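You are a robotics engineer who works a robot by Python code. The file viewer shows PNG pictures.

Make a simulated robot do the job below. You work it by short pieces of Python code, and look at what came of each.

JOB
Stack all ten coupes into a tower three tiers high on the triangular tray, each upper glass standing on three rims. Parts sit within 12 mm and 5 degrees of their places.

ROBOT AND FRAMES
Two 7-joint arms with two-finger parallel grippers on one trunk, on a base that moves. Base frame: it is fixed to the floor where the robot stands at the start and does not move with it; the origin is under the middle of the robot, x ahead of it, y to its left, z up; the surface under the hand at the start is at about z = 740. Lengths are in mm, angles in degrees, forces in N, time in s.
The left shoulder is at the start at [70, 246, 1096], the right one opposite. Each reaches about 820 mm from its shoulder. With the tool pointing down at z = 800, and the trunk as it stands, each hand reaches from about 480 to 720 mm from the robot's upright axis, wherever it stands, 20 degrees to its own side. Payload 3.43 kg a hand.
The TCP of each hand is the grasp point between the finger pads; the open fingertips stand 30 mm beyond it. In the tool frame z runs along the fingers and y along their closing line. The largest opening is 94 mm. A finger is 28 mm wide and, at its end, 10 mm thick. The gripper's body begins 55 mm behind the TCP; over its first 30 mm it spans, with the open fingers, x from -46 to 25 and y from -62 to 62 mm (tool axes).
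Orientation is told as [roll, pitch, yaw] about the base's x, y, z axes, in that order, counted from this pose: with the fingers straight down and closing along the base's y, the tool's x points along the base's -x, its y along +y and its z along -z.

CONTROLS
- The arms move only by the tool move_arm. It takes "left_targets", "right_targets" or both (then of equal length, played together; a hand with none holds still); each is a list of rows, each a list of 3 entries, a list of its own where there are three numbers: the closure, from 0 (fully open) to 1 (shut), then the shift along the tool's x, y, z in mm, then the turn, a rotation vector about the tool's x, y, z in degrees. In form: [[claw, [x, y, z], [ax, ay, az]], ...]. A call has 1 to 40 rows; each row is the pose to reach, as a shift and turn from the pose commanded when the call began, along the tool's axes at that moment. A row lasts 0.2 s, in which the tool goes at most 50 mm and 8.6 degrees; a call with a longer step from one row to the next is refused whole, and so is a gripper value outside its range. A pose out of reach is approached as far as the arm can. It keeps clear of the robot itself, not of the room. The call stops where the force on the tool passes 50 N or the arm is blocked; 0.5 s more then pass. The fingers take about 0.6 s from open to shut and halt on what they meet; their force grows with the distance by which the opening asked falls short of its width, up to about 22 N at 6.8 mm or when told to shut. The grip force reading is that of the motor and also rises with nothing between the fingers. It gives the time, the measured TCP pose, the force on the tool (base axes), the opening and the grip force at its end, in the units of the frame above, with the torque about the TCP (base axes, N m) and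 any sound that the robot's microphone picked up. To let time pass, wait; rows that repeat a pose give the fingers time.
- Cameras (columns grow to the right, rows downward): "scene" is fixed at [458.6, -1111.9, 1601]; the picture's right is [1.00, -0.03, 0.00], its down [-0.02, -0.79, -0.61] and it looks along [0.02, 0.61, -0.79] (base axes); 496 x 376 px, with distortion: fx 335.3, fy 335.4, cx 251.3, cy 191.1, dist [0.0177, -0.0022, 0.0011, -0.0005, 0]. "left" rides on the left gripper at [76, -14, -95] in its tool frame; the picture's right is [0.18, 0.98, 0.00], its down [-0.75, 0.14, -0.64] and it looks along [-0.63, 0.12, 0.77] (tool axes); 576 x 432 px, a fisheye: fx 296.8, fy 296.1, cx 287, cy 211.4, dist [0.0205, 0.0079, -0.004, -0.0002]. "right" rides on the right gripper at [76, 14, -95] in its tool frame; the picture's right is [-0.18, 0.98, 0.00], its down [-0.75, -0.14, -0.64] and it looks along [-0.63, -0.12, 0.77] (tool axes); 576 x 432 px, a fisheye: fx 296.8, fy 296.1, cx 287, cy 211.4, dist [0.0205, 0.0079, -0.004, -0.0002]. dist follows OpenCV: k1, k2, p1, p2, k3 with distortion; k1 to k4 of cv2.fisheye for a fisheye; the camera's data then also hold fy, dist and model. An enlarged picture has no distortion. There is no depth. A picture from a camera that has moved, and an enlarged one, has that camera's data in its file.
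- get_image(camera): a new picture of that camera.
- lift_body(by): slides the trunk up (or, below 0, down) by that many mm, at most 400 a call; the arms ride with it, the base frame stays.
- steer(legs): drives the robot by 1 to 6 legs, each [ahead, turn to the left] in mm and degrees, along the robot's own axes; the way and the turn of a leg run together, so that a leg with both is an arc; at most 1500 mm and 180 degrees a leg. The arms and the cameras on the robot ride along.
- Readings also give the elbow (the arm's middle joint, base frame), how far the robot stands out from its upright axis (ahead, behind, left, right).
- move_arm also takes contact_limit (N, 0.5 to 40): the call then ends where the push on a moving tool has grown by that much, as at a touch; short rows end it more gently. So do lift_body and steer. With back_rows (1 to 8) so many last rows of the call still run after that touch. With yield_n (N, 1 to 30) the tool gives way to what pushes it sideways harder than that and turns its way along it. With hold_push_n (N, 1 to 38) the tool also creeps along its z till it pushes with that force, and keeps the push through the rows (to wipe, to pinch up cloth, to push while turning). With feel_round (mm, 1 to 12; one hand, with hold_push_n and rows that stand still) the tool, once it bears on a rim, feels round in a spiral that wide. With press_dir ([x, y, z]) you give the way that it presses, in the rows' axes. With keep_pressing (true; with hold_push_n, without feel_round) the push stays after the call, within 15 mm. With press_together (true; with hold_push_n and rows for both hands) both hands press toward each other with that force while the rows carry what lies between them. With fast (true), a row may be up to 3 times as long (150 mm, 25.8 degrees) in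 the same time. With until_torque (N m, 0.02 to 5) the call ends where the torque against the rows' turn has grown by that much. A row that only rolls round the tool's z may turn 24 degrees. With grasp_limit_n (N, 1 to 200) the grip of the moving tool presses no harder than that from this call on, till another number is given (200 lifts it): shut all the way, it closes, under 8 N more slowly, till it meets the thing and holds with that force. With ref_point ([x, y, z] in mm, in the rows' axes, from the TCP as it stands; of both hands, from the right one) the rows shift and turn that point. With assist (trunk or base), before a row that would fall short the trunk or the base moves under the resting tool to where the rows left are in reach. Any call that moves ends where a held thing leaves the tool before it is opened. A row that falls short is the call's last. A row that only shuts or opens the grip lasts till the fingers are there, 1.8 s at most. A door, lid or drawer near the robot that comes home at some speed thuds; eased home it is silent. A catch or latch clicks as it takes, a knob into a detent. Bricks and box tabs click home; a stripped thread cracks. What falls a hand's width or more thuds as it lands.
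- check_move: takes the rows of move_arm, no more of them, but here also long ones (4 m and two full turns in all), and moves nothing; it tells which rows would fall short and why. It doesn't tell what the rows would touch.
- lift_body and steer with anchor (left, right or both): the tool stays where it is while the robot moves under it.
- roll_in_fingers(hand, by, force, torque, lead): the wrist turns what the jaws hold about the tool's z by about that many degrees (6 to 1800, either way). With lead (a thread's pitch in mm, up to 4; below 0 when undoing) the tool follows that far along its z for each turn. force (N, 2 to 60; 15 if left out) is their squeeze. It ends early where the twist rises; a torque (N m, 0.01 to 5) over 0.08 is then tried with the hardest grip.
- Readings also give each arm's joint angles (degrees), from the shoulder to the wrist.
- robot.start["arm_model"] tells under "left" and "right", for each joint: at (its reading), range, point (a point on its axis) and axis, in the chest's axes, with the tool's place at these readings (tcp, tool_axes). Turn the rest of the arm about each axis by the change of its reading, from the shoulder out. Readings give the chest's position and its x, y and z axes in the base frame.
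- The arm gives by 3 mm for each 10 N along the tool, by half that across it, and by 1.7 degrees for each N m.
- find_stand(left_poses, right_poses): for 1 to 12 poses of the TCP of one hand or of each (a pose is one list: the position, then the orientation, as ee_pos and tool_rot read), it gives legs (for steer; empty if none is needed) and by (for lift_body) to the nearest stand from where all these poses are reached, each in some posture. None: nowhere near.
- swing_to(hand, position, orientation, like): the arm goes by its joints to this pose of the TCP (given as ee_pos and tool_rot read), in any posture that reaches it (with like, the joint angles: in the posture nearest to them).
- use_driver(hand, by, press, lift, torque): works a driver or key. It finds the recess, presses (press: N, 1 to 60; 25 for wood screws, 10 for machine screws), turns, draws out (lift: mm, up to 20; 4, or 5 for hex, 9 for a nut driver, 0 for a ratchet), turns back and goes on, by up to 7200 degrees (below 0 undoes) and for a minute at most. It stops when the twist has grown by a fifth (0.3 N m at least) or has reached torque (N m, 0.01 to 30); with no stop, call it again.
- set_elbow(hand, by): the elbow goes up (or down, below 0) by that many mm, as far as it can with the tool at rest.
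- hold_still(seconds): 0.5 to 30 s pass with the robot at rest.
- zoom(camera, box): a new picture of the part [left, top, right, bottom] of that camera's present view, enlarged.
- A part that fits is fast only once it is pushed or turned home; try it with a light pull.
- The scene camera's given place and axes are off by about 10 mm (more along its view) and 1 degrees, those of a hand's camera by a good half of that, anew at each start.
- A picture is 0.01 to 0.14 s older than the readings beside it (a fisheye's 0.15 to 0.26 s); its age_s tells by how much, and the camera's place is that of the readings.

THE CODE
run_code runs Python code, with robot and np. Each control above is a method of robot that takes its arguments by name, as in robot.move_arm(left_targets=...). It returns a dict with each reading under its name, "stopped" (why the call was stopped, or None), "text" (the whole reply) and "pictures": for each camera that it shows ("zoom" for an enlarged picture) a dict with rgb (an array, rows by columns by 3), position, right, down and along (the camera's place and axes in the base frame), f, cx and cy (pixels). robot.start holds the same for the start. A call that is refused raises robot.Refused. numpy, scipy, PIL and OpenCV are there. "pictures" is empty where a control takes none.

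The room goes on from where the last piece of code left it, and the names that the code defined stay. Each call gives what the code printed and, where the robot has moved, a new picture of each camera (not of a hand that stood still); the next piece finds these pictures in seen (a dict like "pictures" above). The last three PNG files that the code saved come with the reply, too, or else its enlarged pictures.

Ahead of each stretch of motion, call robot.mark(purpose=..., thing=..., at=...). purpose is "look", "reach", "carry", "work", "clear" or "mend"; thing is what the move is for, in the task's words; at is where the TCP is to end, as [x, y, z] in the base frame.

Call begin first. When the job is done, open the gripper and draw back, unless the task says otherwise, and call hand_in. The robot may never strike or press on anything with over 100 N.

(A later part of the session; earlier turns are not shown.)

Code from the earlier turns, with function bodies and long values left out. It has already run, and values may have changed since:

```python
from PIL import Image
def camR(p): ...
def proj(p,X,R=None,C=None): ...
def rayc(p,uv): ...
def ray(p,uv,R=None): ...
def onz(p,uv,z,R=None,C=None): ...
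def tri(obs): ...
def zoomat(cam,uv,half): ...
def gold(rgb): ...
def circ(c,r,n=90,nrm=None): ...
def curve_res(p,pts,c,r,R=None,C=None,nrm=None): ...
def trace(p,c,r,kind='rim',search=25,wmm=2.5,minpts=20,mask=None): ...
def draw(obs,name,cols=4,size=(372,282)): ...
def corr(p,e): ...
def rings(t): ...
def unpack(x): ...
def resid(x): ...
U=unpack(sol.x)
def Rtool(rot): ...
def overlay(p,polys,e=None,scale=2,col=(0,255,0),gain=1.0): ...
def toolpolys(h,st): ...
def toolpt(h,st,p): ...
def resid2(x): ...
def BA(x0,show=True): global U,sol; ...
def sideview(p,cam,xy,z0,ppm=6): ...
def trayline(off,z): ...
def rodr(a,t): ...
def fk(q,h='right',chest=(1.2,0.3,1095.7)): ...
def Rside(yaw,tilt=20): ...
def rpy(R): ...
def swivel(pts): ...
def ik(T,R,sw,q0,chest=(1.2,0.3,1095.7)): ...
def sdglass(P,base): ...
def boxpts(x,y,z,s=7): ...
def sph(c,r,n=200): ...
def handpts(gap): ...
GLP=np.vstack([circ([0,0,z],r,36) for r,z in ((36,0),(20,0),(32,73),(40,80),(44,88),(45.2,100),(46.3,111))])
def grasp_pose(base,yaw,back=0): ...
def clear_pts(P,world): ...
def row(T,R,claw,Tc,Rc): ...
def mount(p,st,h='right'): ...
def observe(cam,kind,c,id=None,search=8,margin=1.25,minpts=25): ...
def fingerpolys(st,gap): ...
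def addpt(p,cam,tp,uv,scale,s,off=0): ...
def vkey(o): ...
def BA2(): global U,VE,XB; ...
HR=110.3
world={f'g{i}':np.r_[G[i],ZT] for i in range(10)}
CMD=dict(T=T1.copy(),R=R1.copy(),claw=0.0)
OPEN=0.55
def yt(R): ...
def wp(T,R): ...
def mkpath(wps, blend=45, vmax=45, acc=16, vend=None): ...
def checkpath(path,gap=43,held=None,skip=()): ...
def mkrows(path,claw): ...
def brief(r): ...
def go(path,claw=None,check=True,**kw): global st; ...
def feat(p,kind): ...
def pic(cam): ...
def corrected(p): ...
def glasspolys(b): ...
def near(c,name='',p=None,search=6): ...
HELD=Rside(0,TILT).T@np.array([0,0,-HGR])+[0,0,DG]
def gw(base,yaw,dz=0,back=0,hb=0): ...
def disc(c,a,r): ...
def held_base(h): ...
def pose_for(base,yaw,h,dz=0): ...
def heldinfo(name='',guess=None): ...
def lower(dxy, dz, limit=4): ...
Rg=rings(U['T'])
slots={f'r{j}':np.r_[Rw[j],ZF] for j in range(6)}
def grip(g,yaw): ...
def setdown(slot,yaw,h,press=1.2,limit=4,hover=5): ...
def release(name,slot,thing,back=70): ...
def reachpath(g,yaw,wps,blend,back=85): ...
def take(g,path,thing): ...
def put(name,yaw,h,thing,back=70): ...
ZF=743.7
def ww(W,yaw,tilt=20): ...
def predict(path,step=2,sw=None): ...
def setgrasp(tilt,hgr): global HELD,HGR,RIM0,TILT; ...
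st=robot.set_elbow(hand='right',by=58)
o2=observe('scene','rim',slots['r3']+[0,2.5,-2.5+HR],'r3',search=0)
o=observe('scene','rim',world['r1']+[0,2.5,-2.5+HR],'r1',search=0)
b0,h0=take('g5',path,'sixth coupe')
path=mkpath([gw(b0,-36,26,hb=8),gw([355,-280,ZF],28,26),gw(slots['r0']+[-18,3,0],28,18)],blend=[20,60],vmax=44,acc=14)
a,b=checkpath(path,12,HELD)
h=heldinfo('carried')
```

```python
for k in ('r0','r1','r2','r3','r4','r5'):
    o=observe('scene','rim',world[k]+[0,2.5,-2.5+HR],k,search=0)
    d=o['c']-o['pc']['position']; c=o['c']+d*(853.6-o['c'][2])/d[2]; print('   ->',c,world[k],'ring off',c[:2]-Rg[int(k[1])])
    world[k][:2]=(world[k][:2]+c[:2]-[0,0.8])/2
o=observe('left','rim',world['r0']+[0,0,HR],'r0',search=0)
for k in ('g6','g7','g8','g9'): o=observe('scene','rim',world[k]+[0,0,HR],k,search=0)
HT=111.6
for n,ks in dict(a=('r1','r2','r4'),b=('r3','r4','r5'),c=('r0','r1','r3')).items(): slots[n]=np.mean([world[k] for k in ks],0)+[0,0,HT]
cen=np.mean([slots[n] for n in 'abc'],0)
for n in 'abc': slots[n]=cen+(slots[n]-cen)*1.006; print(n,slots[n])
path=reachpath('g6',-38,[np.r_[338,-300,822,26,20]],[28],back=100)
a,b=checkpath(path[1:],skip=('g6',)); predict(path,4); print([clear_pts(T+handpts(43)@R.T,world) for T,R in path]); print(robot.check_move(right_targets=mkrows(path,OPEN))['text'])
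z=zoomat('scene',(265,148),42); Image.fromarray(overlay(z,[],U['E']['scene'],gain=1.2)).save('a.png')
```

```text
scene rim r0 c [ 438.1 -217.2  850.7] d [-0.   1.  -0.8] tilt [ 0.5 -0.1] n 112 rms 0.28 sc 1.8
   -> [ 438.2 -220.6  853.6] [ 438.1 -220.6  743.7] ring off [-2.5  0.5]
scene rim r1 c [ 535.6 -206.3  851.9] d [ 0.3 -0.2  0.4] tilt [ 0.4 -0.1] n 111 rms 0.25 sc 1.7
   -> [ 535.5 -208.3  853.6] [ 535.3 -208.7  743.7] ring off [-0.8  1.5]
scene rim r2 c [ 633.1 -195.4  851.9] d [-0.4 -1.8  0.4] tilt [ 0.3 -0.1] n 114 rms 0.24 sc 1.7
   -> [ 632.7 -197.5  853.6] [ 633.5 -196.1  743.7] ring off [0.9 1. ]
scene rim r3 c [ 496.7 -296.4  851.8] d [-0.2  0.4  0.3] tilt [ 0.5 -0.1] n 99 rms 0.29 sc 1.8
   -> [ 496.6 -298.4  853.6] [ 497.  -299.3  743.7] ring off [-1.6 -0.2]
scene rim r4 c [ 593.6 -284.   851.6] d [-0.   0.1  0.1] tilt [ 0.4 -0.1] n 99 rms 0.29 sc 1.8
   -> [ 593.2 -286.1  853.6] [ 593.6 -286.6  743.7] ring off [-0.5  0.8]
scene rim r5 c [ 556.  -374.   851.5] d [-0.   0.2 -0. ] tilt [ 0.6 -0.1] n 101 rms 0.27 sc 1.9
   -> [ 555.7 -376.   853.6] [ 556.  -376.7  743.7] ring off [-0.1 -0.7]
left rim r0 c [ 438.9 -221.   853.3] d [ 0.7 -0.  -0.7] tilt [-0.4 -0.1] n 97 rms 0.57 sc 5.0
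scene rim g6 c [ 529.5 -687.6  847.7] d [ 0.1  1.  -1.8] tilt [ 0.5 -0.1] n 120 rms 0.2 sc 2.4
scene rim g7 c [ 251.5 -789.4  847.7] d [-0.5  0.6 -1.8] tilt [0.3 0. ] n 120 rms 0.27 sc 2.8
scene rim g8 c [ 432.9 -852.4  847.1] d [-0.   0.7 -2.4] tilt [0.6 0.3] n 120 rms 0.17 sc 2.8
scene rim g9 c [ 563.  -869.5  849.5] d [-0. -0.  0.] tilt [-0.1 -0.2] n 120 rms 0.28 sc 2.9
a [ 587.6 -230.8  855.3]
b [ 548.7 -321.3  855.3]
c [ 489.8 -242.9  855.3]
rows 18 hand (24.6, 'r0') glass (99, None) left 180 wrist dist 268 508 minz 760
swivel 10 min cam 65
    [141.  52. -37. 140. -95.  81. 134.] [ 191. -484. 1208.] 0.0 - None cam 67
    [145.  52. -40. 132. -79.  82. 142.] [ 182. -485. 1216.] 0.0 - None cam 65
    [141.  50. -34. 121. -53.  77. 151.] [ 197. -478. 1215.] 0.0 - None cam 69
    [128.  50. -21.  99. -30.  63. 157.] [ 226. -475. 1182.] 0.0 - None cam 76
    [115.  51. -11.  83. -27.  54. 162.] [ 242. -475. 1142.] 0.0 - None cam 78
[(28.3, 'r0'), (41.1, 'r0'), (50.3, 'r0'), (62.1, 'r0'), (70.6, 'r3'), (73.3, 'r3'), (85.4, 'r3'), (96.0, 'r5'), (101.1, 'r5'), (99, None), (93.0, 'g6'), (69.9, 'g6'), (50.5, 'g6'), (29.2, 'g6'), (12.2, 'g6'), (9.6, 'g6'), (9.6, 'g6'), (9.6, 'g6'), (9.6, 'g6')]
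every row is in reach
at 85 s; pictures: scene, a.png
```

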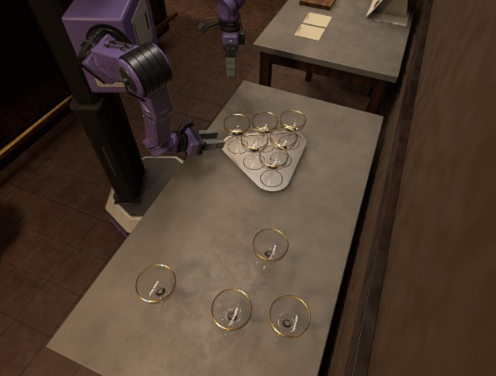

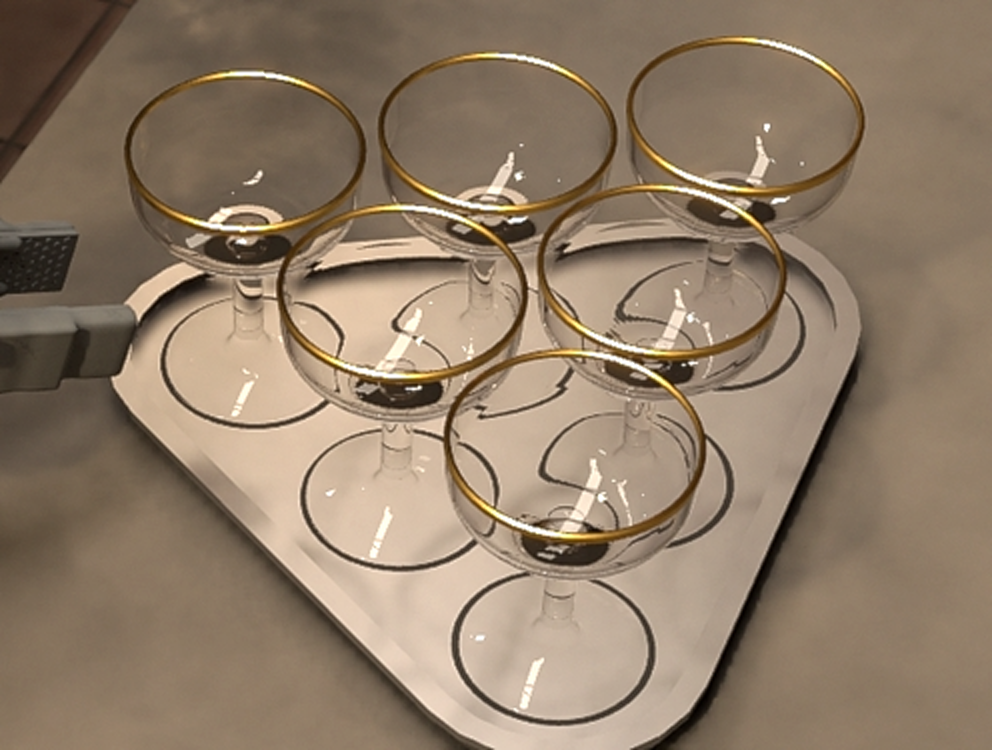

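```python
b0,h0=take('g6',path,'seventh coupe')
path=mkpath([gw(b0,-37,45),gw([535,-520,slots['a'][2]],-15,42),gw(slots['a'],12,40,hb=10),gw(slots['a'],12,16,hb=2)],blend=[35,70,25],vmax=44,acc=14)
a,b=checkpath(path,12,HELD); predict(path,5); print([clear_pts(GLP+T+R@HELD,world)[0] for T,R in path]); assert min(a,b)>14
robot.mark(purpose='carry',thing='seventh coupe, to the second tier',at=gw(slots['a'],12)[:3].round().tolist())
go(path); h=heldinfo('carried')
c=CMD['T']+CMD['R']@h['rim_tool']; o=observe('scene','rim',c,0,search=4)
z=zoomat('scene',(275,122),36); Image.fromarray(overlay(z,[],U['E']['scene'],gain=1.2)).save('a.png')
```

```text
t 90.1 stopped None | pos [516.5, -680.6, 784.4] err [ 0.1 -2.2  0.7] rot err [ 0.   0.1 -0.1] | F [-0.9, -0.8, 1.3] M [0.01, -0.01, -0.01] gap 12.1 21.6
   q [116.6, 59.7, -3.4, 82.7, -28.8, 51.3, 152.2] elbow [208.3, -496.2, 1131.7] chest [-0.6, 0.0, 1094.8] left [420.1, -60.9, 994.6]
   >> right joints allow a turn about the tool's z of: [40.0, -360.0]
gripped held rim off (fwd,left,up) [0.14, 0.82, -0.65] lean deg (fwd,left) [0.06, 0.39] n 92 rms 0.5
rows 19 hand (37.2, 'r4') glass (16.6, 'r2') left 78 wrist dist 326 508 minz 760
swivel 22 min cam 77
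    [140.  54. -21.  97. -32.  50. 153.] [ 193. -488. 1200.] 0.0 - None cam 78
    [159.  39. -27. 122. -40.  50. 155.] [ 171. -439. 1288.] 0.0 - None cam 78
    [149.  29.  -5. 129. -35.  55. 149.] [ 224. -387. 1297.] 0.0 136 r0 cam 78
    [139.  24.   5. 124. -34.  58. 148.] [ 265. -361. 1277.] 0.0 97 r0 cam 77
[91.7, 95.2, 99, 99, 99, 99, 102.3, 74.3, 50.6, 42.1, 41.9, 41.6, 41.3, 41.1, 40.9, 40.0, 30.9, 20.3, 16.6]
t 94.4 stopped None | pos [569.2, -235.3, 915.7] err [-0.3 -0.7  0.4] rot err [ 0.1  0.1 -0.1] | F [0.0, -0.4, -1.4] M [0.0, 0.0, 0.03] gap 12.1 21.9
   q [138.4, 31.0, 8.1, 124.4, -31.9, 55.6, 140.2] elbow [259.1, -391.6, 1262.8] chest [-0.4, 0.0, 1095.2] left [420.3, -61.0, 994.5]
   >> right joints allow a turn about the tool's z of: [90.0, -110.0]
carried held rim off (fwd,left,up) [0.1, 0.72, -0.54] lean deg (fwd,left) [-0.08, 0.89] n 92 rms 0.58
scene rim 0 c [ 585.2 -228.   979.8] d [-0.4  2.4 -1.3] tilt [ 0.6 -0. ] n 106 rms 0.33 sc 1.9
at 94 s; pictures: scene, right, a.png
```

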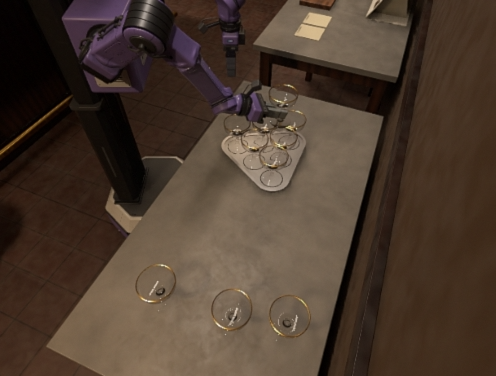

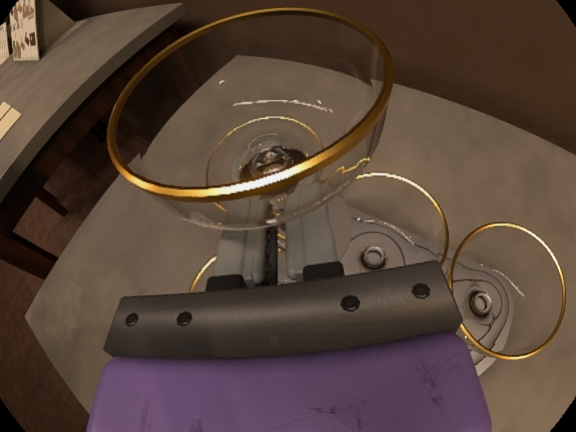

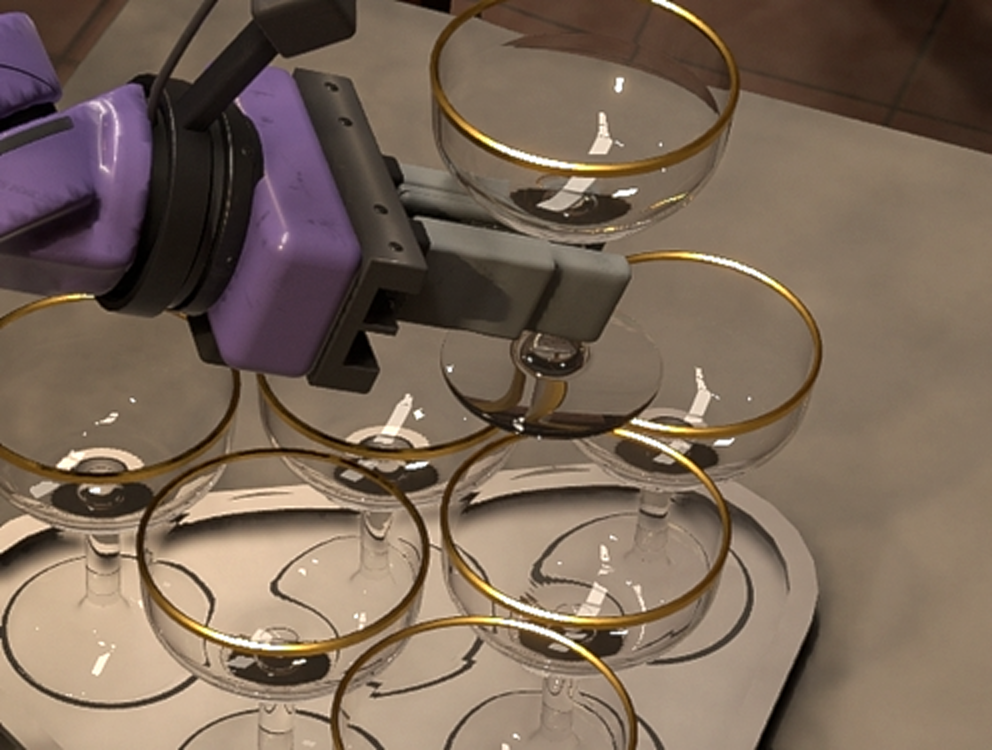

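```python
hh=dict(h0); hh['off']=h0['off']-[0.6,0,0]
Te=setdown(slots['a'],12,hh,press=1.4,limit=3,hover=5)
h=heldinfo('down')
for k in ('r0','r2','r3','r4','r5'): o=observe('scene','rim',world[k]+[0,2.5,-2.5+HR],k,search=0)
o=observe('scene','rim',slots['a']+[0,2.5,-2.5+HR],'a',search=0)
z=zoomat('scene',(275,122),36); Image.fromarray(overlay(z,[],U['E']['scene'],gain=1.2)).save('a.png')
```

```text
t 96.5 stopped stopped in row 6 (right hand): the force on the tool changed by as much as was asked; the commanded pose now lies on the row's line, as far along as the tool got | pos [571.9, -233.8, 900.0] err [-0.   0.3  1.5] rot err [-0.   0.  -0.1] | F [-0.2, 0.1, 2.0] M [-0.04, -0.02, 0.02] gap 12.1 22.0
   q [134.9, 30.2, 8.6, 122.7, -33.5, 57.6, 140.6] elbow [274.0, -391.1, 1255.9] chest [-0.6, 0.1, 1095.0] left [420.1, -60.8, 994.6]
   >> right joints allow a turn about the tool's z of: [90.0, -110.0]
   >> stopped in row 6 (right hand): the force on the tool changed by as much as was asked; the commanded pose now lies on the row's line, as far along as the tool got
expected touch z 899.9 got 900.0
down held rim off (fwd,left,up) [0.11, 0.71, -0.55] lean deg (fwd,left) [-0.06, 0.88] n 92 rms 0.61
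scene rim r0 c [ 438.4 -221.3  853.7] d [ 0.3 -2.8  2.2] tilt [0.4 0.6] n 50 rms 0.26 sc 1.8
scene rim r2 c [ 634.5 -189.9  847.3] d [ 1.3  4.8 -4.2] tilt [ 0.5 -0.2] n 66 rms 0.24 sc 1.7
scene rim r3 c [ 495.7 -306.5  864.1] d [-1.1 -9.7 12.6] tilt [4.5 1.3] n 55 rms 0.43 sc 1.8
scene rim r4 c [ 593.8 -282.7  850.5] d [ 0.4  1.5 -1. ] tilt [ 0.5 -0.2] n 85 rms 0.31 sc 1.8
scene rim r5 c [ 556.  -373.9  851.4] d [ 0.1  0.4 -0.1] tilt [ 0.6 -0.2] n 101 rms 0.26 sc 1.9
scene rim a c [ 587.5 -228.6  965.5] d [-0.1 -0.4  2.4] tilt [ 0.4 -0.1] n 109 rms 0.3 sc 1.9
at 97 s; pictures: scene, right, a.png
```

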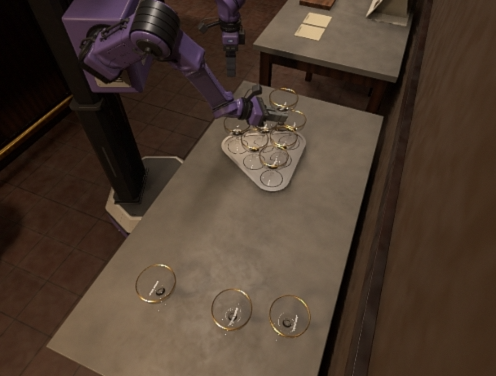

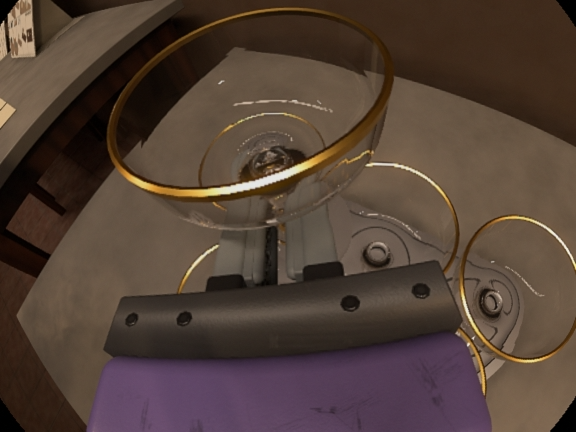

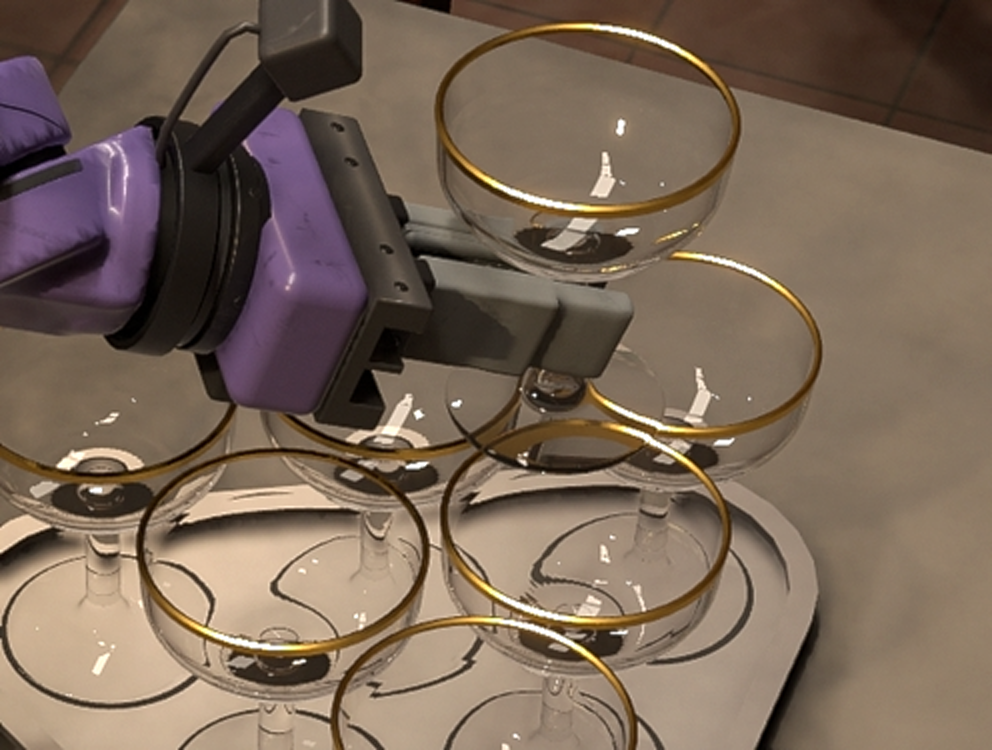

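```python
o=release('a',slots['a'],'seventh coupe',back=80)
o=observe('scene','rim',slots['a']+[0,2.5,-1+HR],'a',search=0); world['a'][:2]=(world['a'][:2]+o['c'][:2]-[0,2])/2; print(world['a'])
path=reachpath('g7',-86,[np.r_[450,-340,940,-2,20],np.r_[345,-580,920,-58,20]],[50,70],back=100)
a,b=checkpath(path[1:],skip=('g7',)); predict(path,4); print([clear_pts(T+handpts(43)@R.T,world) for T,R in path]); print(robot.check_move(right_targets=mkrows(path,OPEN))['text'])
```

```text
rows 6 hand (9.5, 'a') glass (99, None) left 77 wrist dist 277 354 minz 876
t 98.7 stopped None | pos [499.6, -249.5, 928.7] err [1.2 0.2 1.6] rot err [-0.   0.  -0.1] | F [-0.8, 0.5, 0.1] M [0.01, -0.01, -0.01] gap 41.7 0.2
   q [149.7, 34.9, -2.1, 139.0, -38.2, 61.6, 137.2] elbow [216.4, -412.6, 1283.6] chest [-0.6, 0.0, 1094.8] left [420.2, -60.9, 994.6]
   >> right joints allow a turn about the tool's z of: [90.0, -120.0]
a free [ 585.6 -229.6  966.4] tilt [-0.3 -0.6] level [ 585.2 -229.7  966.4] d [-2.4  1.   0.8] n 94 rms 0.36 0.49
scene rim a c [ 587.5 -228.6  965.5] d [-0.1 -0.3  0.9] tilt [ 0.3 -0.1] n 110 rms 0.27 sc 1.9
[ 586.3 -230.2  855.3]
rows 23 hand (20.9, 'a') glass (99, None) left 78 wrist dist 231 460 minz 760
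swivel 31 min cam 58
    [164.  39. -21. 146. -39.  65. 135.] [ 156. -437. 1297.] 0.0 - None cam 76
    [173.  42. -37. 148. -32.  75. 130.] [ 117. -453. 1294.] 0.0 - None cam 72
    [178.  45. -46. 142. -20.  81. 127.] [  97. -466. 1284.] 0.0 - None cam 68
    [176.  56. -53. 131. -15.  90. 126.] [  96. -499. 1237.] 0.0 - None cam 61
    [177.  69. -60. 111. -10.  87. 128.] [  88. -526. 1172.] 0.0 - None cam 63
    [176.  75. -59.  97.  -8.  76. 130.] [  88. -533. 1142.] 0.0 - None cam 71
[(22.5, 'a'), (30.7, 'a'), (49.1, 'a'), (59.7, 'r3'), (60.0, 'r3'), (62.3, 'r3'), (76.5, 'r3'), (90.9, 'r5'), (107.3, 'r5'), (99, None), (99, None), (99, None), (99, None), (99, None), (105.9, 'g7'), (79.6, 'g7'), (57.4, 'g7'), (45.0, 'g7'), (29.4, 'g7'), (12.9, 'g7'), (9.6, 'g7'), (9.6, 'g7'), (9.6, 'g7'), (9.6, 'g7')]
right hand would fall short: row 3, 4, 5, 6, 7, 8, 9, 10, 11, 12, 13, 14, 15, 16, 17, 18, 19 (row 3: joint 4 at its end (1 is at the shoulder); short by 5.0 mm and 1.0 degrees; another posture of the arm reaches the last pose; with assist the robot looks for a place from which the rows are in reach)
at 99 s; pictures: scene, right, 251_zoom.png
```

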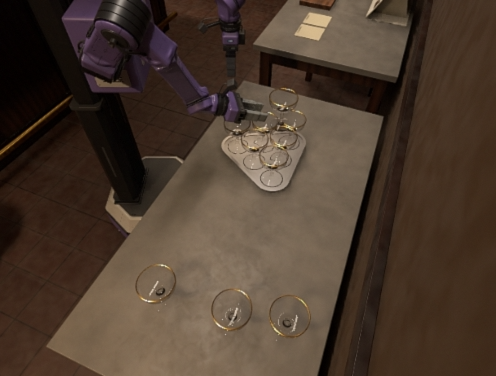

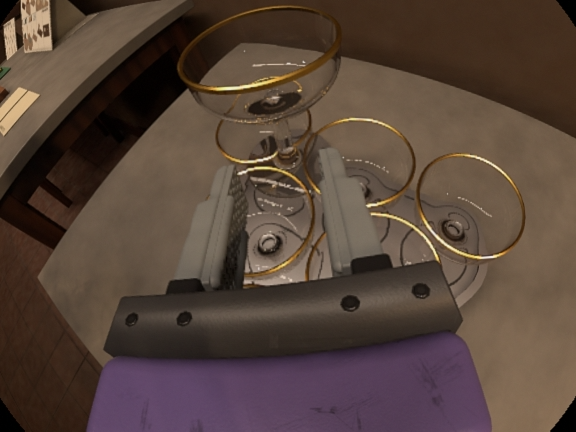

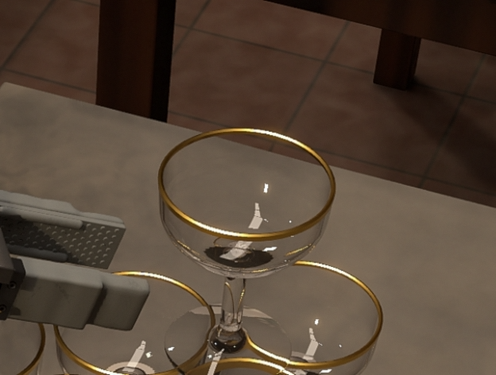

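```python
world['a'][:2]=[587.2,-230.4]
path=reachpath('g7',-98,[np.r_[497,-345,934,4,20],np.r_[410,-600,905,-58,20]],[50,80],back=100)
a,b=checkpath(path[1:],skip=('g7',)); predict(path,4); print([clear_pts(T+handpts(43)@R.T,world) for T,R in path]); print(robot.check_move(right_targets=mkrows(path,OPEN))['text'])
```

```text
rows 24 hand (20.8, 'a') glass (99, None) left 78 wrist dist 277 477 minz 760
swivel 31 min cam 54
    [150.  36.  -4. 139. -39.  61. 137.] [ 211. -416. 1284.] 0.0 135 r0 cam 77
    [163.  42. -22. 138. -38.  60. 138.] [ 157. -449. 1284.] 0.0 - None cam 77
    [165.  45. -30. 136. -24.  71. 131.] [ 143. -463. 1275.] 0.0 - None cam 74
    [164.  50. -32. 127.  -9.  79. 126.] [ 141. -477. 1257.] 0.0 - None cam 70
    [158.  58. -33. 120.  -0.  93. 125.] [ 145. -499. 1217.] 0.0 - None cam 59
    [155.  68. -35. 105.   6.  93. 126.] [ 130. -522. 1167.] 0.0 - None cam 59
    [152.  75. -35.  92.   6.  83. 126.] [ 119. -530. 1136.] 0.0 - None cam 67
[(20.7, 'a'), (22.3, 'a'), (37.0, 'a'), (54.0, 'r5'), (51.7, 'r5'), (48.9, 'r5'), (49.4, 'r5'), (59.8, 'r5'), (79.4, 'r5'), (104.4, 'r5'), (113.8, 'r5'), (99, None), (99, None), (99, None), (99, None), (93.6, 'g7'), (70.5, 'g7'), (53.3, 'g7'), (43.8, 'g7'), (30.6, 'g7'), (13.6, 'g7'), (9.6, 'g7'), (9.6, 'g7'), (9.6, 'g7'), (9.6, 'g7')]
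every row is in reach
at 99 s; pictures: scene
```

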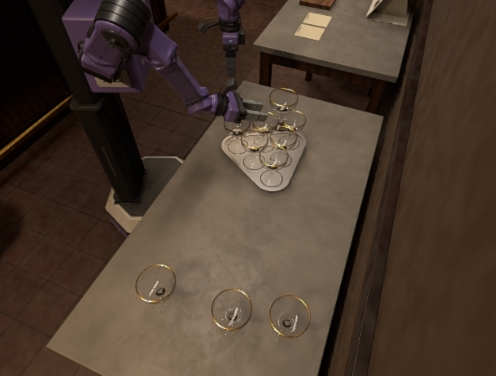

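```python
b0,h0=take('g7',path,'eighth coupe')
print(np.linalg.norm(slots['b'][:2]-world['a'][:2]))
path=mkpath([gw(b0,-96,40),gw([470,-540,slots['b'][2]],-30,44),gw(slots['b']+[-10,-18,0],20,38),gw(slots['b']+[-4,-8,0],20,15)],blend=[32,80,25],vmax=45,acc=14)
a,b=checkpath(path,12,HELD); predict(path,5); print([clear_pts(GLP+T+R@HELD,world)[0] for T,R in path]); print(robot.check_move(right_targets=mkrows(path,1))['text'])
```

```text
t 104.5 stopped None | pos [253.6, -773.9, 784.5] err [-0.7 -0.1  0.8] rot err [ 0.2 -0.1 -0. ] | F [0.3, 0.8, 0.4] M [0.01, 0.02, -0.02] gap 11.7 21.9
   q [138.6, 67.4, -29.0, 92.1, 13.6, 77.4, 134.4] elbow [154.8, -518.2, 1152.3] chest [-0.6, 0.0, 1094.9] left [420.1, -60.9, 994.6]
   >> right joints allow a turn about the tool's z of: [50.0, -360.0]
gripped held rim off (fwd,left,up) [0.87, 0.87, -1.13] lean deg (fwd,left) [-0.63, 0.28] n 93 rms 0.68
98.67437326704024
rows 25 hand (36.2, 'r5') glass (15.6, 'r4') left 174 wrist dist 310 477 minz 760
swivel 19 min cam 70
    [157.  57. -43. 110.   3.  77. 136.] [ 144. -499. 1218.] 0.0 - None cam 70
    [163.  44. -41. 127. -15.  72. 140.] [ 147. -462. 1274.] 0.0 - None cam 72
    [165.  36. -35. 132. -32.  59. 149.] [ 150. -429. 1307.] 0.0 - None cam 77
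    [159.  34. -26. 129. -63.  54. 164.] [ 176. -420. 1302.] 0.0 - None cam 78
    [149.  35. -17. 124. -71.  55. 167.] [ 214. -417. 1280.] 0.0 - None cam 78
[99.3, 100.4, 98.7, 95.1, 95.3, 98.3, 102.9, 126.1, 99, 99, 99, 99, 99, 156.1, 87.7, 65.5, 48.0, 41.6, 40.8, 40.0, 39.4, 38.3, 26.3, 19.3, 15.6]
every row is in reach
at 105 s; pictures: scene, right
```

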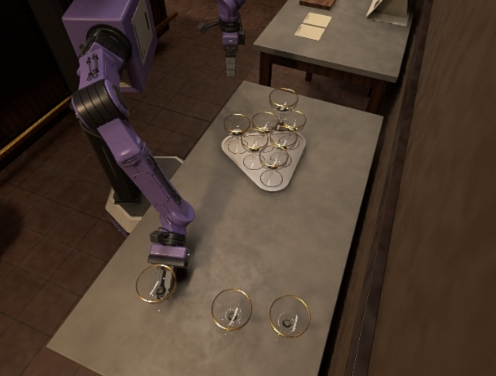

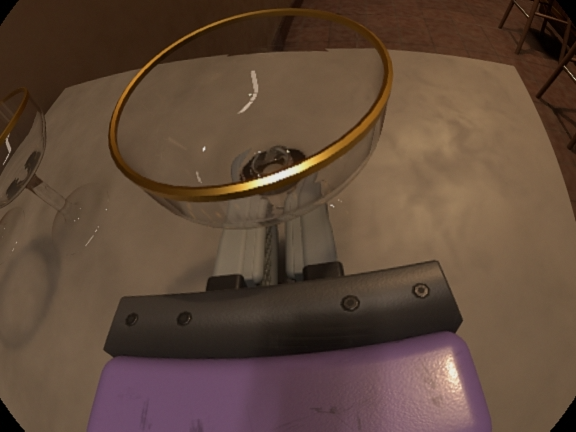

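```python
def put2(name,yaw,h,thing,back=80):
    h=dict(h); h['off']=h['off']-[0.6,0,0]
    Te=setdown(slots[name],yaw,h,press=1.5,limit=3)
    m=np.array(st['right_ee_pos'])
    assert np.linalg.norm(m[:2]-Te[:2])<2.8 and abs(m[2]-Te[2]-1.5)<2.5 and st['right_wrist_force'][2]>-0.4, 'not seated'
    release(name,slots[name],thing,back)
    o=observe('scene','rim',slots[name]+[0,2,-1+HR],name,search=0); world[name][:2]=(slots[name][:2]+o['c'][:2]-[0,2])/2; print(world[name],slots[name])
path=mkpath([gw(b0,-96,40),gw([470,-540,slots['b'][2]],-32,44),gw(slots['b']+[-10,-18,0],15,38),gw(slots['b']+[-4,-8,0],15,15)],blend=[32,80,25],vmax=45,acc=14)
a,b=checkpath(path,12,HELD); assert min(a,b)>13
robot.mark(purpose='carry',thing='eighth coupe, to the second tier',at=gw(slots['b'],15)[:3].round().tolist())
go(path); h=heldinfo('carried')
assert not st['stopped'] and np.abs(h['off']-h0['off']).max()<1.5 and np.abs(np.array(st['right_ee_pos'])-CMD['T']).max()<2.5
put2('b',15,h0,'eighth coupe',back=78)
```

```text
rows 25 hand (36.2, 'r5') glass (15.6, 'r4') left 168 wrist dist 307 477 minz 760
t 110.0 stopped None | pos [528.4, -335.3, 916.0] err [-0.4 -1.8  1.7] rot err [ 0.   0.2 -0. ] | F [0.1, 1.1, -1.9] M [0.0, 0.05, 0.0] gap 11.7 21.7
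   q [154.1, 48.2, -13.3, 126.5, -57.3, 44.1, 150.8] elbow [177.9, -466.1, 1251.1] chest [-0.4, -0.2, 1095.1] left [420.3, -61.1, 994.6]
   >> right joints allow a turn about the tool's z of: [60.0, -280.0]
carried held rim off (fwd,left,up) [0.6, 0.76, -1.2] lean deg (fwd,left) [-0.11, 0.97] n 77 rms 0.68
t 111.5 stopped None | pos [533.1, -326.0, 900.4] err [ 0.5 -0.4  1.5] rot err [ 0.   0.1 -0. ] | F [0.9, -0.7, 0.5] M [-0.05, -0.01, -0.04] gap 11.7 21.8
   q [148.7, 48.5, -9.4, 125.2, -56.0, 46.5, 148.0] elbow [192.4, -466.2, 1238.0] chest [-0.7, 0.1, 1095.1] left [420.1, -60.9, 994.7]
   >> right joints allow a turn about the tool's z of: [80.0, -260.0]
expected touch z 900.4 got 900.4
rows 6 hand (10.4, 'b') glass (99, None) left 163 wrist dist 283 343 minz 876
t 113.7 stopped None | pos [462.9, -345.2, 926.1] err [ 1.1 -0.6  0.5] rot err [-0.   0.2 -0. ] | F [-0.8, -0.6, 0.8] M [-0.02, -0.01, 0.01] gap 41.9 0.1
   q [165.3, 40.9, -30.1, 138.0, -68.5, 53.6, 155.3] elbow [148.3, -447.1, 1290.9] chest [-0.3, -0.3, 1094.5] left [420.2, -60.9, 994.4]
   >> right joints allow a turn about the tool's z of: [20.0, -350.0]
b free [ 549.3 -321.3  969.3] tilt [ 0.8 -1.9] level [ 548.1 -321.8  969. ] d [-0.7 -0.5  3.4] n 72 rms 0.31 1.0
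scene rim b c [ 548.5 -319.1  964.7] d [-0.2  0.2  0.1] tilt [ 0.4 -0.1] n 95 rms 0.32 sc 2.0
[ 548.6 -321.2  855.3] [ 548.7 -321.3  855.3]
at 114 s; pictures: scene, right, 269_zoom.png
```

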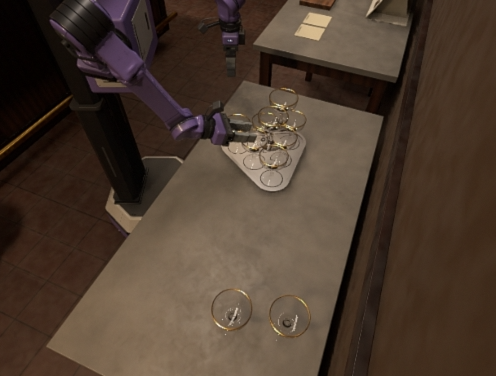

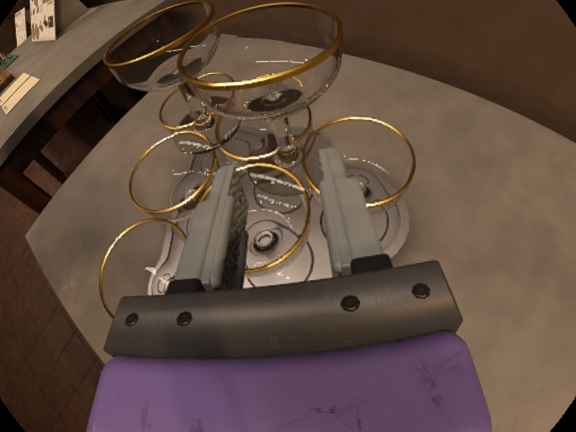

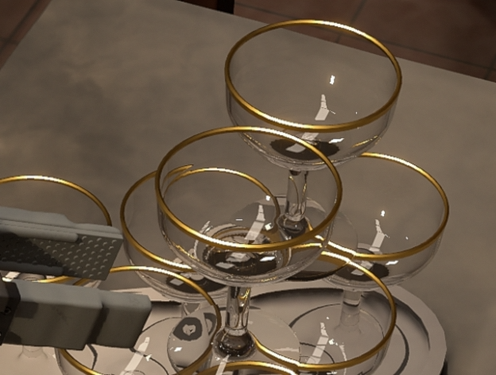

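```python
path=reachpath('g8',-68,[np.r_[455,-450,930,4,20]],[60],back=110)
a,b=checkpath(path[1:],skip=('g8',)); predict(path,4); print([clear_pts(T+handpts(43)@R.T,world) for T,R in path]); print(robot.check_move(right_targets=mkrows(path,OPEN))['text'])
def future(path,fn):
    old=dict(CMD); CMD.update(T=path[-1][0],R=path[-1][1])
    try: return fn()
    finally: CMD.update(old)
def carry_c(b0,yaw):
    zc=slots['c'][2]
    return mkpath([gw(b0,-67,36,hb=10),gw([425,-500,zc],yaw-35,40),gw([420,-305,zc],yaw,34),gw(slots['c']+[-18,2,0],yaw,20)],blend=[30,80,55],vmax=45,acc=14)
for yaw in (30,35,40):
    p2=future(path,lambda:carry_c(world['g8'],yaw))
    full=path[1::2]+[path[-1]]+p2[1::2]+[p2[-1],grasp_pose(slots['c'],yaw),grasp_pose(slots['c'],yaw,35),grasp_pose(slots['c'],yaw,70)]
    future(path,lambda:checkpath(p2+full[-3:-2],12,HELD,skip=('g8',))); future(p2,lambda:checkpath(full[-3:],43))
    print(yaw,len(full),robot.check_move(right_targets=mkrows(full,OPEN))['text'])
    print([clear_pts(GLP+T+R@HELD,world)[0] for T,R in p2])
    predict(full[-11:],2,40)
```

```text
rows 20 hand (21.7, 'b') glass (99, None) left 175 wrist dist 283 571 minz 760
swivel 27 min cam 76
    [166.  41. -31. 137. -69.  53. 156.] [ 145. -449. 1290.] 0.0 - None cam 78
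    [175.  46. -46. 130. -66.  51. 158.] [ 108. -469. 1279.] 0.0 - None cam 78
    [171.  53. -48. 123. -44.  59. 145.] [ 114. -490. 1247.] 0.0 - None cam 77
    [159.  60. -39. 109. -22.  65. 138.] [ 136. -507. 1205.] 0.0 - None cam 76
    [131.  68. -14.  82.  -3.  57. 134.] [ 164. -518. 1139.] 0.0 - None cam 78
    [100.  69.  15.  60.   1.  44. 135.] [ 182. -515. 1086.] 0.0 - None cam 78
[(21.4, 'b'), (24.8, 'b'), (39.1, 'b'), (63.1, 'r5'), (72.1, 'r5'), (86.3, 'r5'), (106.3, 'r5'), (99, None), (99, None), (99, None), (99, None), (99, None), (87.2, 'g8'), (69.1, 'g8'), (54.3, 'g8'), (33.3, 'g8'), (13.2, 'g8'), (9.6, 'g8'), (9.6, 'g8'), (9.6, 'g8'), (9.6, 'g8')]
every row is in reach
rows 25 hand (21.2, 'r3') glass (0.6, 'r1') left 98 wrist dist 260 571 minz 760
rows 3 hand (21.2, 'r3') glass (99, None) left 98 wrist dist 255 298 minz 876
30 27 every row is in reach
[-6.6, -12.5, 0.2, 11.1, 18.4, 37.6, 65.7, 95.7, 99, 99, 99, 99, 157.5, 96.0, 80.4, 68.9, 50.6, 38.3, 34.7, 29.0, 22.4, 20.0, 20.7, 20.6]
swivel 40 min cam 77
    [-160.   52.  -67.  129.  -59.   41.  150.] [  25. -491. 1247.] 0.0 - None cam 77
    [-161.   48.  -63.  139.  -83.   38.  163.] [  25. -478. 1265.] 0.0 - None cam 77
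    [-178.   50.  -42.  143.  -88.   40.  162.] [  86. -482. 1264.] 0.0 - None cam 77
    [160.  50. -17. 140. -69.  44. 148.] [ 157. -473. 1255.] 0.0 - None cam 78
    [152.  51. -11. 135. -69.  45. 148.] [ 180. -475. 1238.] 0.0 - None cam 78
    [177.  51. -38. 143. -84.  41. 157.] [ 101. -483. 1261.] 0.0 - None cam 77
rows 26 hand (21.2, 'r3') glass (0.6, 'r1') left 105 wrist dist 275 571 minz 760
rows 3 hand (21.2, 'r3') glass (99, None) left 98 wrist dist 274 311 minz 876
35 27 every row is in reach
[-6.3, -13.4, -1.9, 6.6, 15.8, 31.3, 55.9, 84.0, 136.5, 99, 99, 99, 99, 151.5, 92.0, 77.6, 67.3, 48.0, 37.4, 34.4, 28.3, 22.0, 20.0, 20.7, 20.6]
swivel 40 min cam 76
    [-159.   53.  -69.  125.  -64.   39.  155.] [  25. -496. 1238.] 0.0 - None cam 77
    [-159.   48.  -66.  135.  -92.   37.  172.] [  18. -479. 1262.] 0.0 - None cam 76
    [-171.   50.  -51.  139. -106.   39.  177.] [  61. -483. 1264.] 0.0 - None cam 76
    [163.  51. -20. 137. -81.  40. 159.] [ 149. -477. 1254.] 0.0 - None cam 77
    [153.  52. -12. 132. -80.  41. 157.] [ 175. -478. 1236.] 0.0 - None cam 77
    [178.  52. -39. 140. -98.  39. 169.] [  99. -486. 1258.] 0.0 - None cam 77
rows 26 hand (21.1, 'b') glass (0.6, 'r1') left 111 wrist dist 290 571 minz 760
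rows 3 hand (21.1, 'b') glass (99, None) left 97 wrist dist 295 324 minz 876
40 27 right hand would fall short: row 18, 19 (row 18: joint 1, 7 at its end (1 is at the shoulder); short by 26.0 mm and 6.0 degrees; another posture of the arm reaches the last pose; with assist the robot looks for a place from which the rows are in reach)
[-6.5, -12.6, -1.5, 6.9, 15.7, 30.7, 54.6, 82.1, 127.4, 99, 99, 99, 99, 156.6, 94.8, 79.8, 68.6, 50.0, 38.1, 34.7, 28.8, 22.3, 20.0, 20.7, 20.6]
swivel 40 min cam 76
    [-158.   54.  -70.  122.  -73.   37.  162.] [  23. -497. 1235.] 0.0 - None cam 76
    [-158.   49.  -67.  131. -105.   37. -177.] [  18. -481. 1258.] 0.0 - None cam 76
    [-171.   51.  -51.  136. -119.   40. -174.] [  61. -485. 1261.] 0.0 - None cam 76
    [163.  51. -20. 134. -94.  38. 169.] [ 147. -479. 1251.] 0.0 - None cam 77
    [153.  53. -13. 129. -92.  39. 167.] [ 173. -480. 1233.] 0.0 - None cam 77
    [ 177.   53.  -38.  135. -112.   39. -180.] [ 100. -488. 1254.] 0.0 - None cam 76
at 114 s; pictures: scene
```

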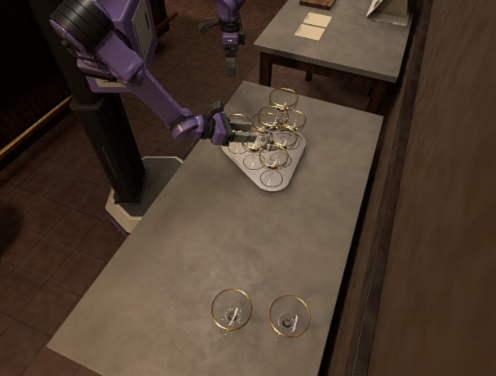

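```python
b0,h0=take('g8',path,'ninth coupe')
robot.mark(purpose='carry',thing='ninth coupe, to the second tier',at=gw(slots['c'],25)[:3].round().tolist())
ch0=st['chest position'][2]
st=robot.lift_body(by=110); CMD['T']=CMD['T']+[0,0,110]; brief(st); print(st['trunk travel left (down, up)'])
h=heldinfo('lifted')
zc=slots['c'][2]
path=mkpath([gw([422,-520,zc],-12,40),gw([416,-300,zc],22,36),gw(slots['c']+[-18,2,0],24,18)],blend=[90,55],vmax=45,acc=14)
a,b=checkpath(path,12,HELD); predict(path,4); print([clear_pts(GLP+T+R@HELD,world)[0] for T,R in path])
print(robot.check_move(right_targets=mkrows(path+[grasp_pose(slots['c'],24,k) for k in (0,40,80)],1))['text'])
print([np.linalg.norm(slots['c'][:2]-world[k][:2]) for k in 'ab'])
```

```text
t 118.8 stopped None | pos [427.3, -838.3, 784.1] err [ 0.5 -0.4  0.4] rot err [-0.1 -0.  -0.1] | F [1.5, -0.2, -0.3] M [-0.06, 0.0, 0.0] gap 11.7 22.8
   q [102.5, 63.2, 2.6, 59.7, 5.3, 42.8, 144.6] elbow [205.6, -501.8, 1097.6] chest [0.0, 0.1, 1095.9] left [420.2, -61.0, 994.6]
   >> right joints allow a turn about the tool's z of: [40.0, -360.0]
gripped held rim off (fwd,left,up) [0.96, 0.87, -0.77] lean deg (fwd,left) [0.15, 0.31] n 92 rms 0.54
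t 120.8 stopped None | pos [427.5, -837.9, 892.5] err [ 0.7 -0.  -1.2] rot err [ 0.   0.  -0.1] | F [-0.9, -0.8, -2.0] M [-0.02, 0.03, 0.0] gap 11.7 22.1
   q [102.1, 63.0, 2.6, 59.4, 5.5, 42.5, 144.9] elbow [206.9, -501.9, 1204.2] chest [-0.7, -0.5, 1204.9] left [421.2, -62.0, 1103.3]
[-786.0, 54.0]
lifted held rim off (fwd,left,up) [1.21, 0.65, -0.56] lean deg (fwd,left) [-0.67, 0.15] n 79 rms 0.57
rows 23 hand (39.2, 'r3') glass (18.6, 'r1') left 138 wrist dist 296 571 minz 870
swivel 15 min cam 65
    [118.  63. -12.  75.  -9.  49. 151.] [ 195. -507. 1239.] 0.0 - None cam 78
    [142.  59. -34. 103. -40.  64. 155.] [ 171. -504. 1296.] 0.0 - None cam 76
    [151.  55. -42. 120. -63.  72. 151.] [ 160. -495. 1326.] 0.0 - None cam 72
    [147.  52. -37. 131. -78.  76. 144.] [ 180. -484. 1331.] 0.0 - None cam 69
    [130.  41. -17. 134. -79.  81. 138.] [ 251. -442. 1321.] 0.0 - None cam 67
    [121.  30.  -5. 129. -69.  82. 140.] [ 298. -393. 1310.] 0.0 - None cam 65
[49.6, 53.1, 61.9, 78.4, 99.4, 99, 99, 99, 99, 99, 99, 172.6, 98.8, 82.4, 70.9, 50.5, 39.4, 35.8, 31.4, 24.4, 21.2, 19.5, 18.6]
every row is in reach
[np.float64(98.19323426854196), np.float64(97.90133998698211)]
at 121 s; pictures: scene, right, left
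```

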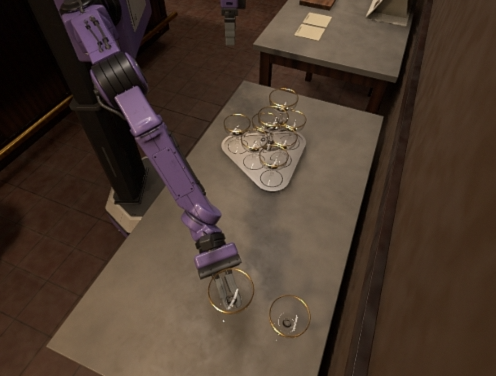

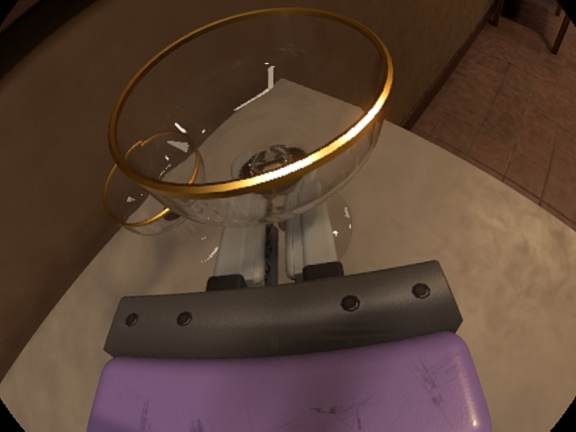

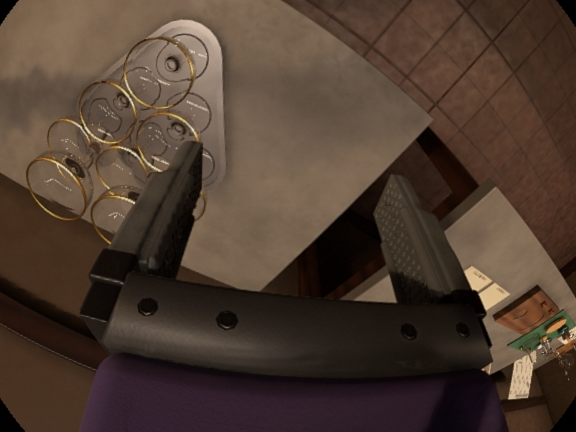

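```python
CMD['T']=CMD['T']+[0,0,-1.1]
path=mkpath([gw([422,-520,zc],-12,40),gw([416,-300,zc],22,36),gw(slots['c']+[-18,2,0],24,18)],blend=[90,55],vmax=45,acc=14)
go(path); h=heldinfo('carried')
c=CMD['T']+CMD['R']@h0['rim_tool']; pic('left'); o=observe('scene','rim',c,0,search=4); o=observe('left','rim',c,0,search=4)
o=observe('left','rim',world['b']+[0,0,HR],'b',search=0)
```

```text
t 125.9 stopped None | pos [457.4, -246.3, 918.5] err [0.6 1.3 1.2] rot err [-0.2 -0.3 -0.1] | F [0.3, -0.7, -1.5] M [0.02, 0.04, -0.02] gap 11.7 22.3
   q [122.1, 56.3, 3.5, 129.3, -68.2, 60.8, 128.8] elbow [220.5, -487.1, 1264.9] chest [0.9, -0.9, 1205.1] left [420.2, -60.5, 1104.4]
   >> right joints allow a turn about the tool's z of: [50.0, -330.0]
carried held rim off (fwd,left,up) [0.73, 0.65, -0.59] lean deg (fwd,left) [0.27, 1.07] n 75 rms 0.72
scene rim 0 c [ 471.4 -230.2  978.1] d [-0.9  9.5 -4.8] tilt [ 0.4 -0.1] n 108 rms 0.43 sc 2.0
left rim 0 c [ 470.3 -241.9  984.7] d [-2.  -2.1  1.9] tilt [-0.9 -0.3] n 91 rms 0.93 sc 5.1
left rim b c [ 548.5 -321.8  965.7] d [-0.2 -0.7  0.1] tilt [-0.3 -0.5] n 108 rms 0.77 sc 5.1
at 126 s; pictures: scene, right, 287_zoom.png, 288_zoom.png, 289_zoom.png
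```

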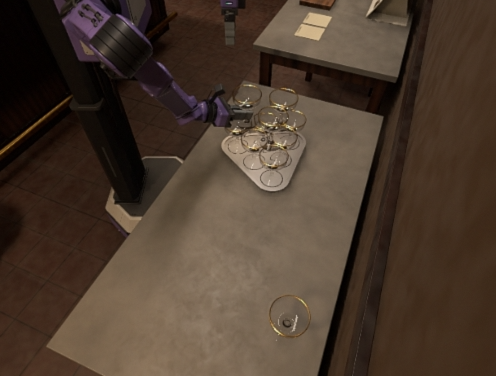

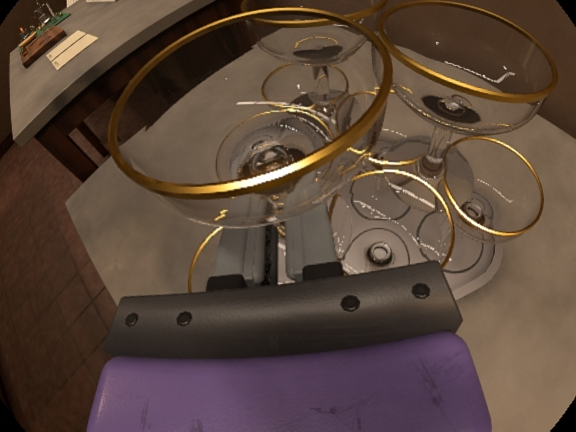

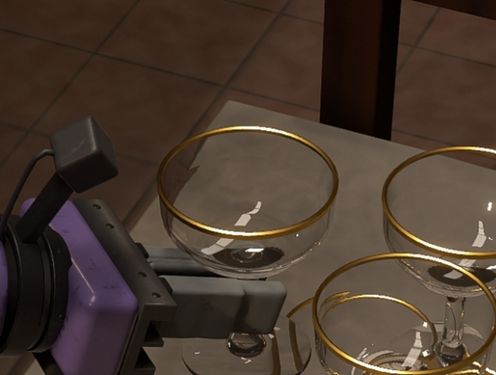

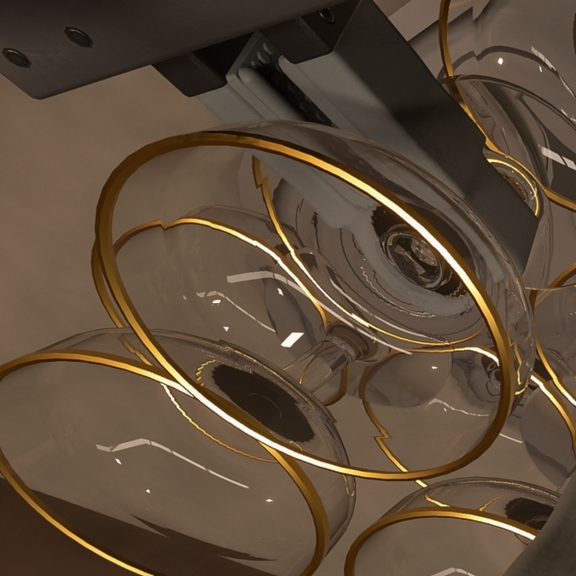

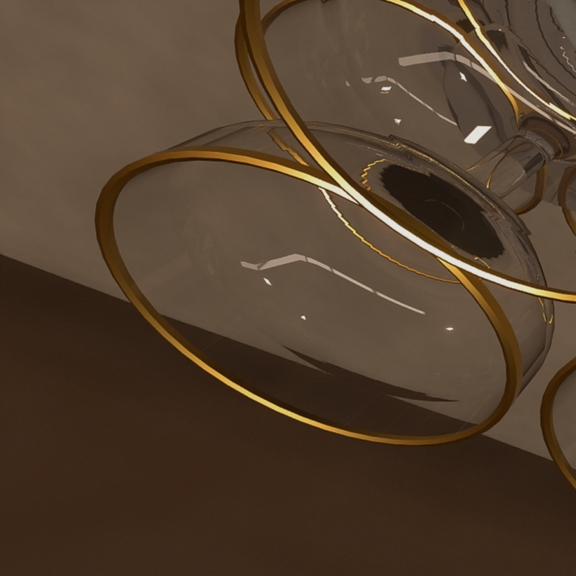

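```python
CMD['T']=CMD['T']+[0,0,1.1]
put2('c',24,h0,'ninth coupe',back=80)
pic('left')
for k in 'bc': o=observe('left','rim',world[k]+[0,0,HR],k,search=0)
z=zoomat('scene',(265,132),54); Image.fromarray(overlay(z,[],U['E']['scene'],gain=1.2)).save('a.png')
```

```text
t 128.4 stopped stopped in row 8 (right hand): the force on the tool changed by as much as was asked; the commanded pose now lies on the row's line, as far along as the tool got | pos [473.5, -248.9, 900.9] err [-1.   0.9  2.3] rot err [ 0.  -0.3 -0.1] | F [-0.4, 0.7, 0.4] M [0.07, -0.01, 0.0] gap 11.7 22.0
   q [115.4, 54.1, 8.6, 123.7, -68.9, 61.0, 131.6] elbow [237.4, -480.4, 1254.0] chest [0.8, -0.8, 1205.1] left [420.1, -60.3, 1104.3]
   >> right joints allow a turn about the tool's z of: [50.0, -330.0]
   >> stopped in row 8 (right hand): the force on the tool changed by as much as was asked; the commanded pose now lies on the row's line, as far along as the tool got
expected touch z 900.1 got 900.9
rows 6 hand (9.0, 'c') glass (99, None) left 146 wrist dist 293 348 minz 877
t 130.7 stopped None | pos [406.4, -279.6, 928.2] err [0.6 0.7 0.2] rot err [-0.  -0.1  0.2] | F [-0.2, 0.9, -0.4] M [0.03, 0.0, 0.01] gap 43.0 0.0
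   q [137.5, 60.1, -18.0, 135.6, -80.2, 63.0, 131.8] elbow [183.7, -503.3, 1288.5] chest [0.9, -0.8, 1205.1] left [420.2, -60.4, 1104.4]
   >> right joints allow a turn about the tool's z of: [40.0, -310.0]
c free [ 489.9 -242.2  965.5] tilt [-0.1 -0.4] level [ 489.7 -242.3  965.6] d [-0.1  0.6 -0. ] n 85 rms 0.35 0.41
scene rim c c [ 488.7 -241.2  965.3] d [-1.1 -0.3  0.7] tilt [ 0.3 -0. ] n 116 rms 0.37 sc 1.9
[ 489.3 -243.1  855.3] [ 489.8 -242.9  855.3]
left rim b c [ 548.8 -321.7  965.6] d [ 0.2 -0.6  0. ] tilt [-0.3 -0.4] n 117 rms 0.68 sc 5.1
left rim c c [ 489.4 -243.4  965.5] d [ 0.1 -0.3 -0.1] tilt [-0.3 -0.1] n 101 rms 0.79 sc 5.2
at 131 s; pictures: scene, right, a.png
```

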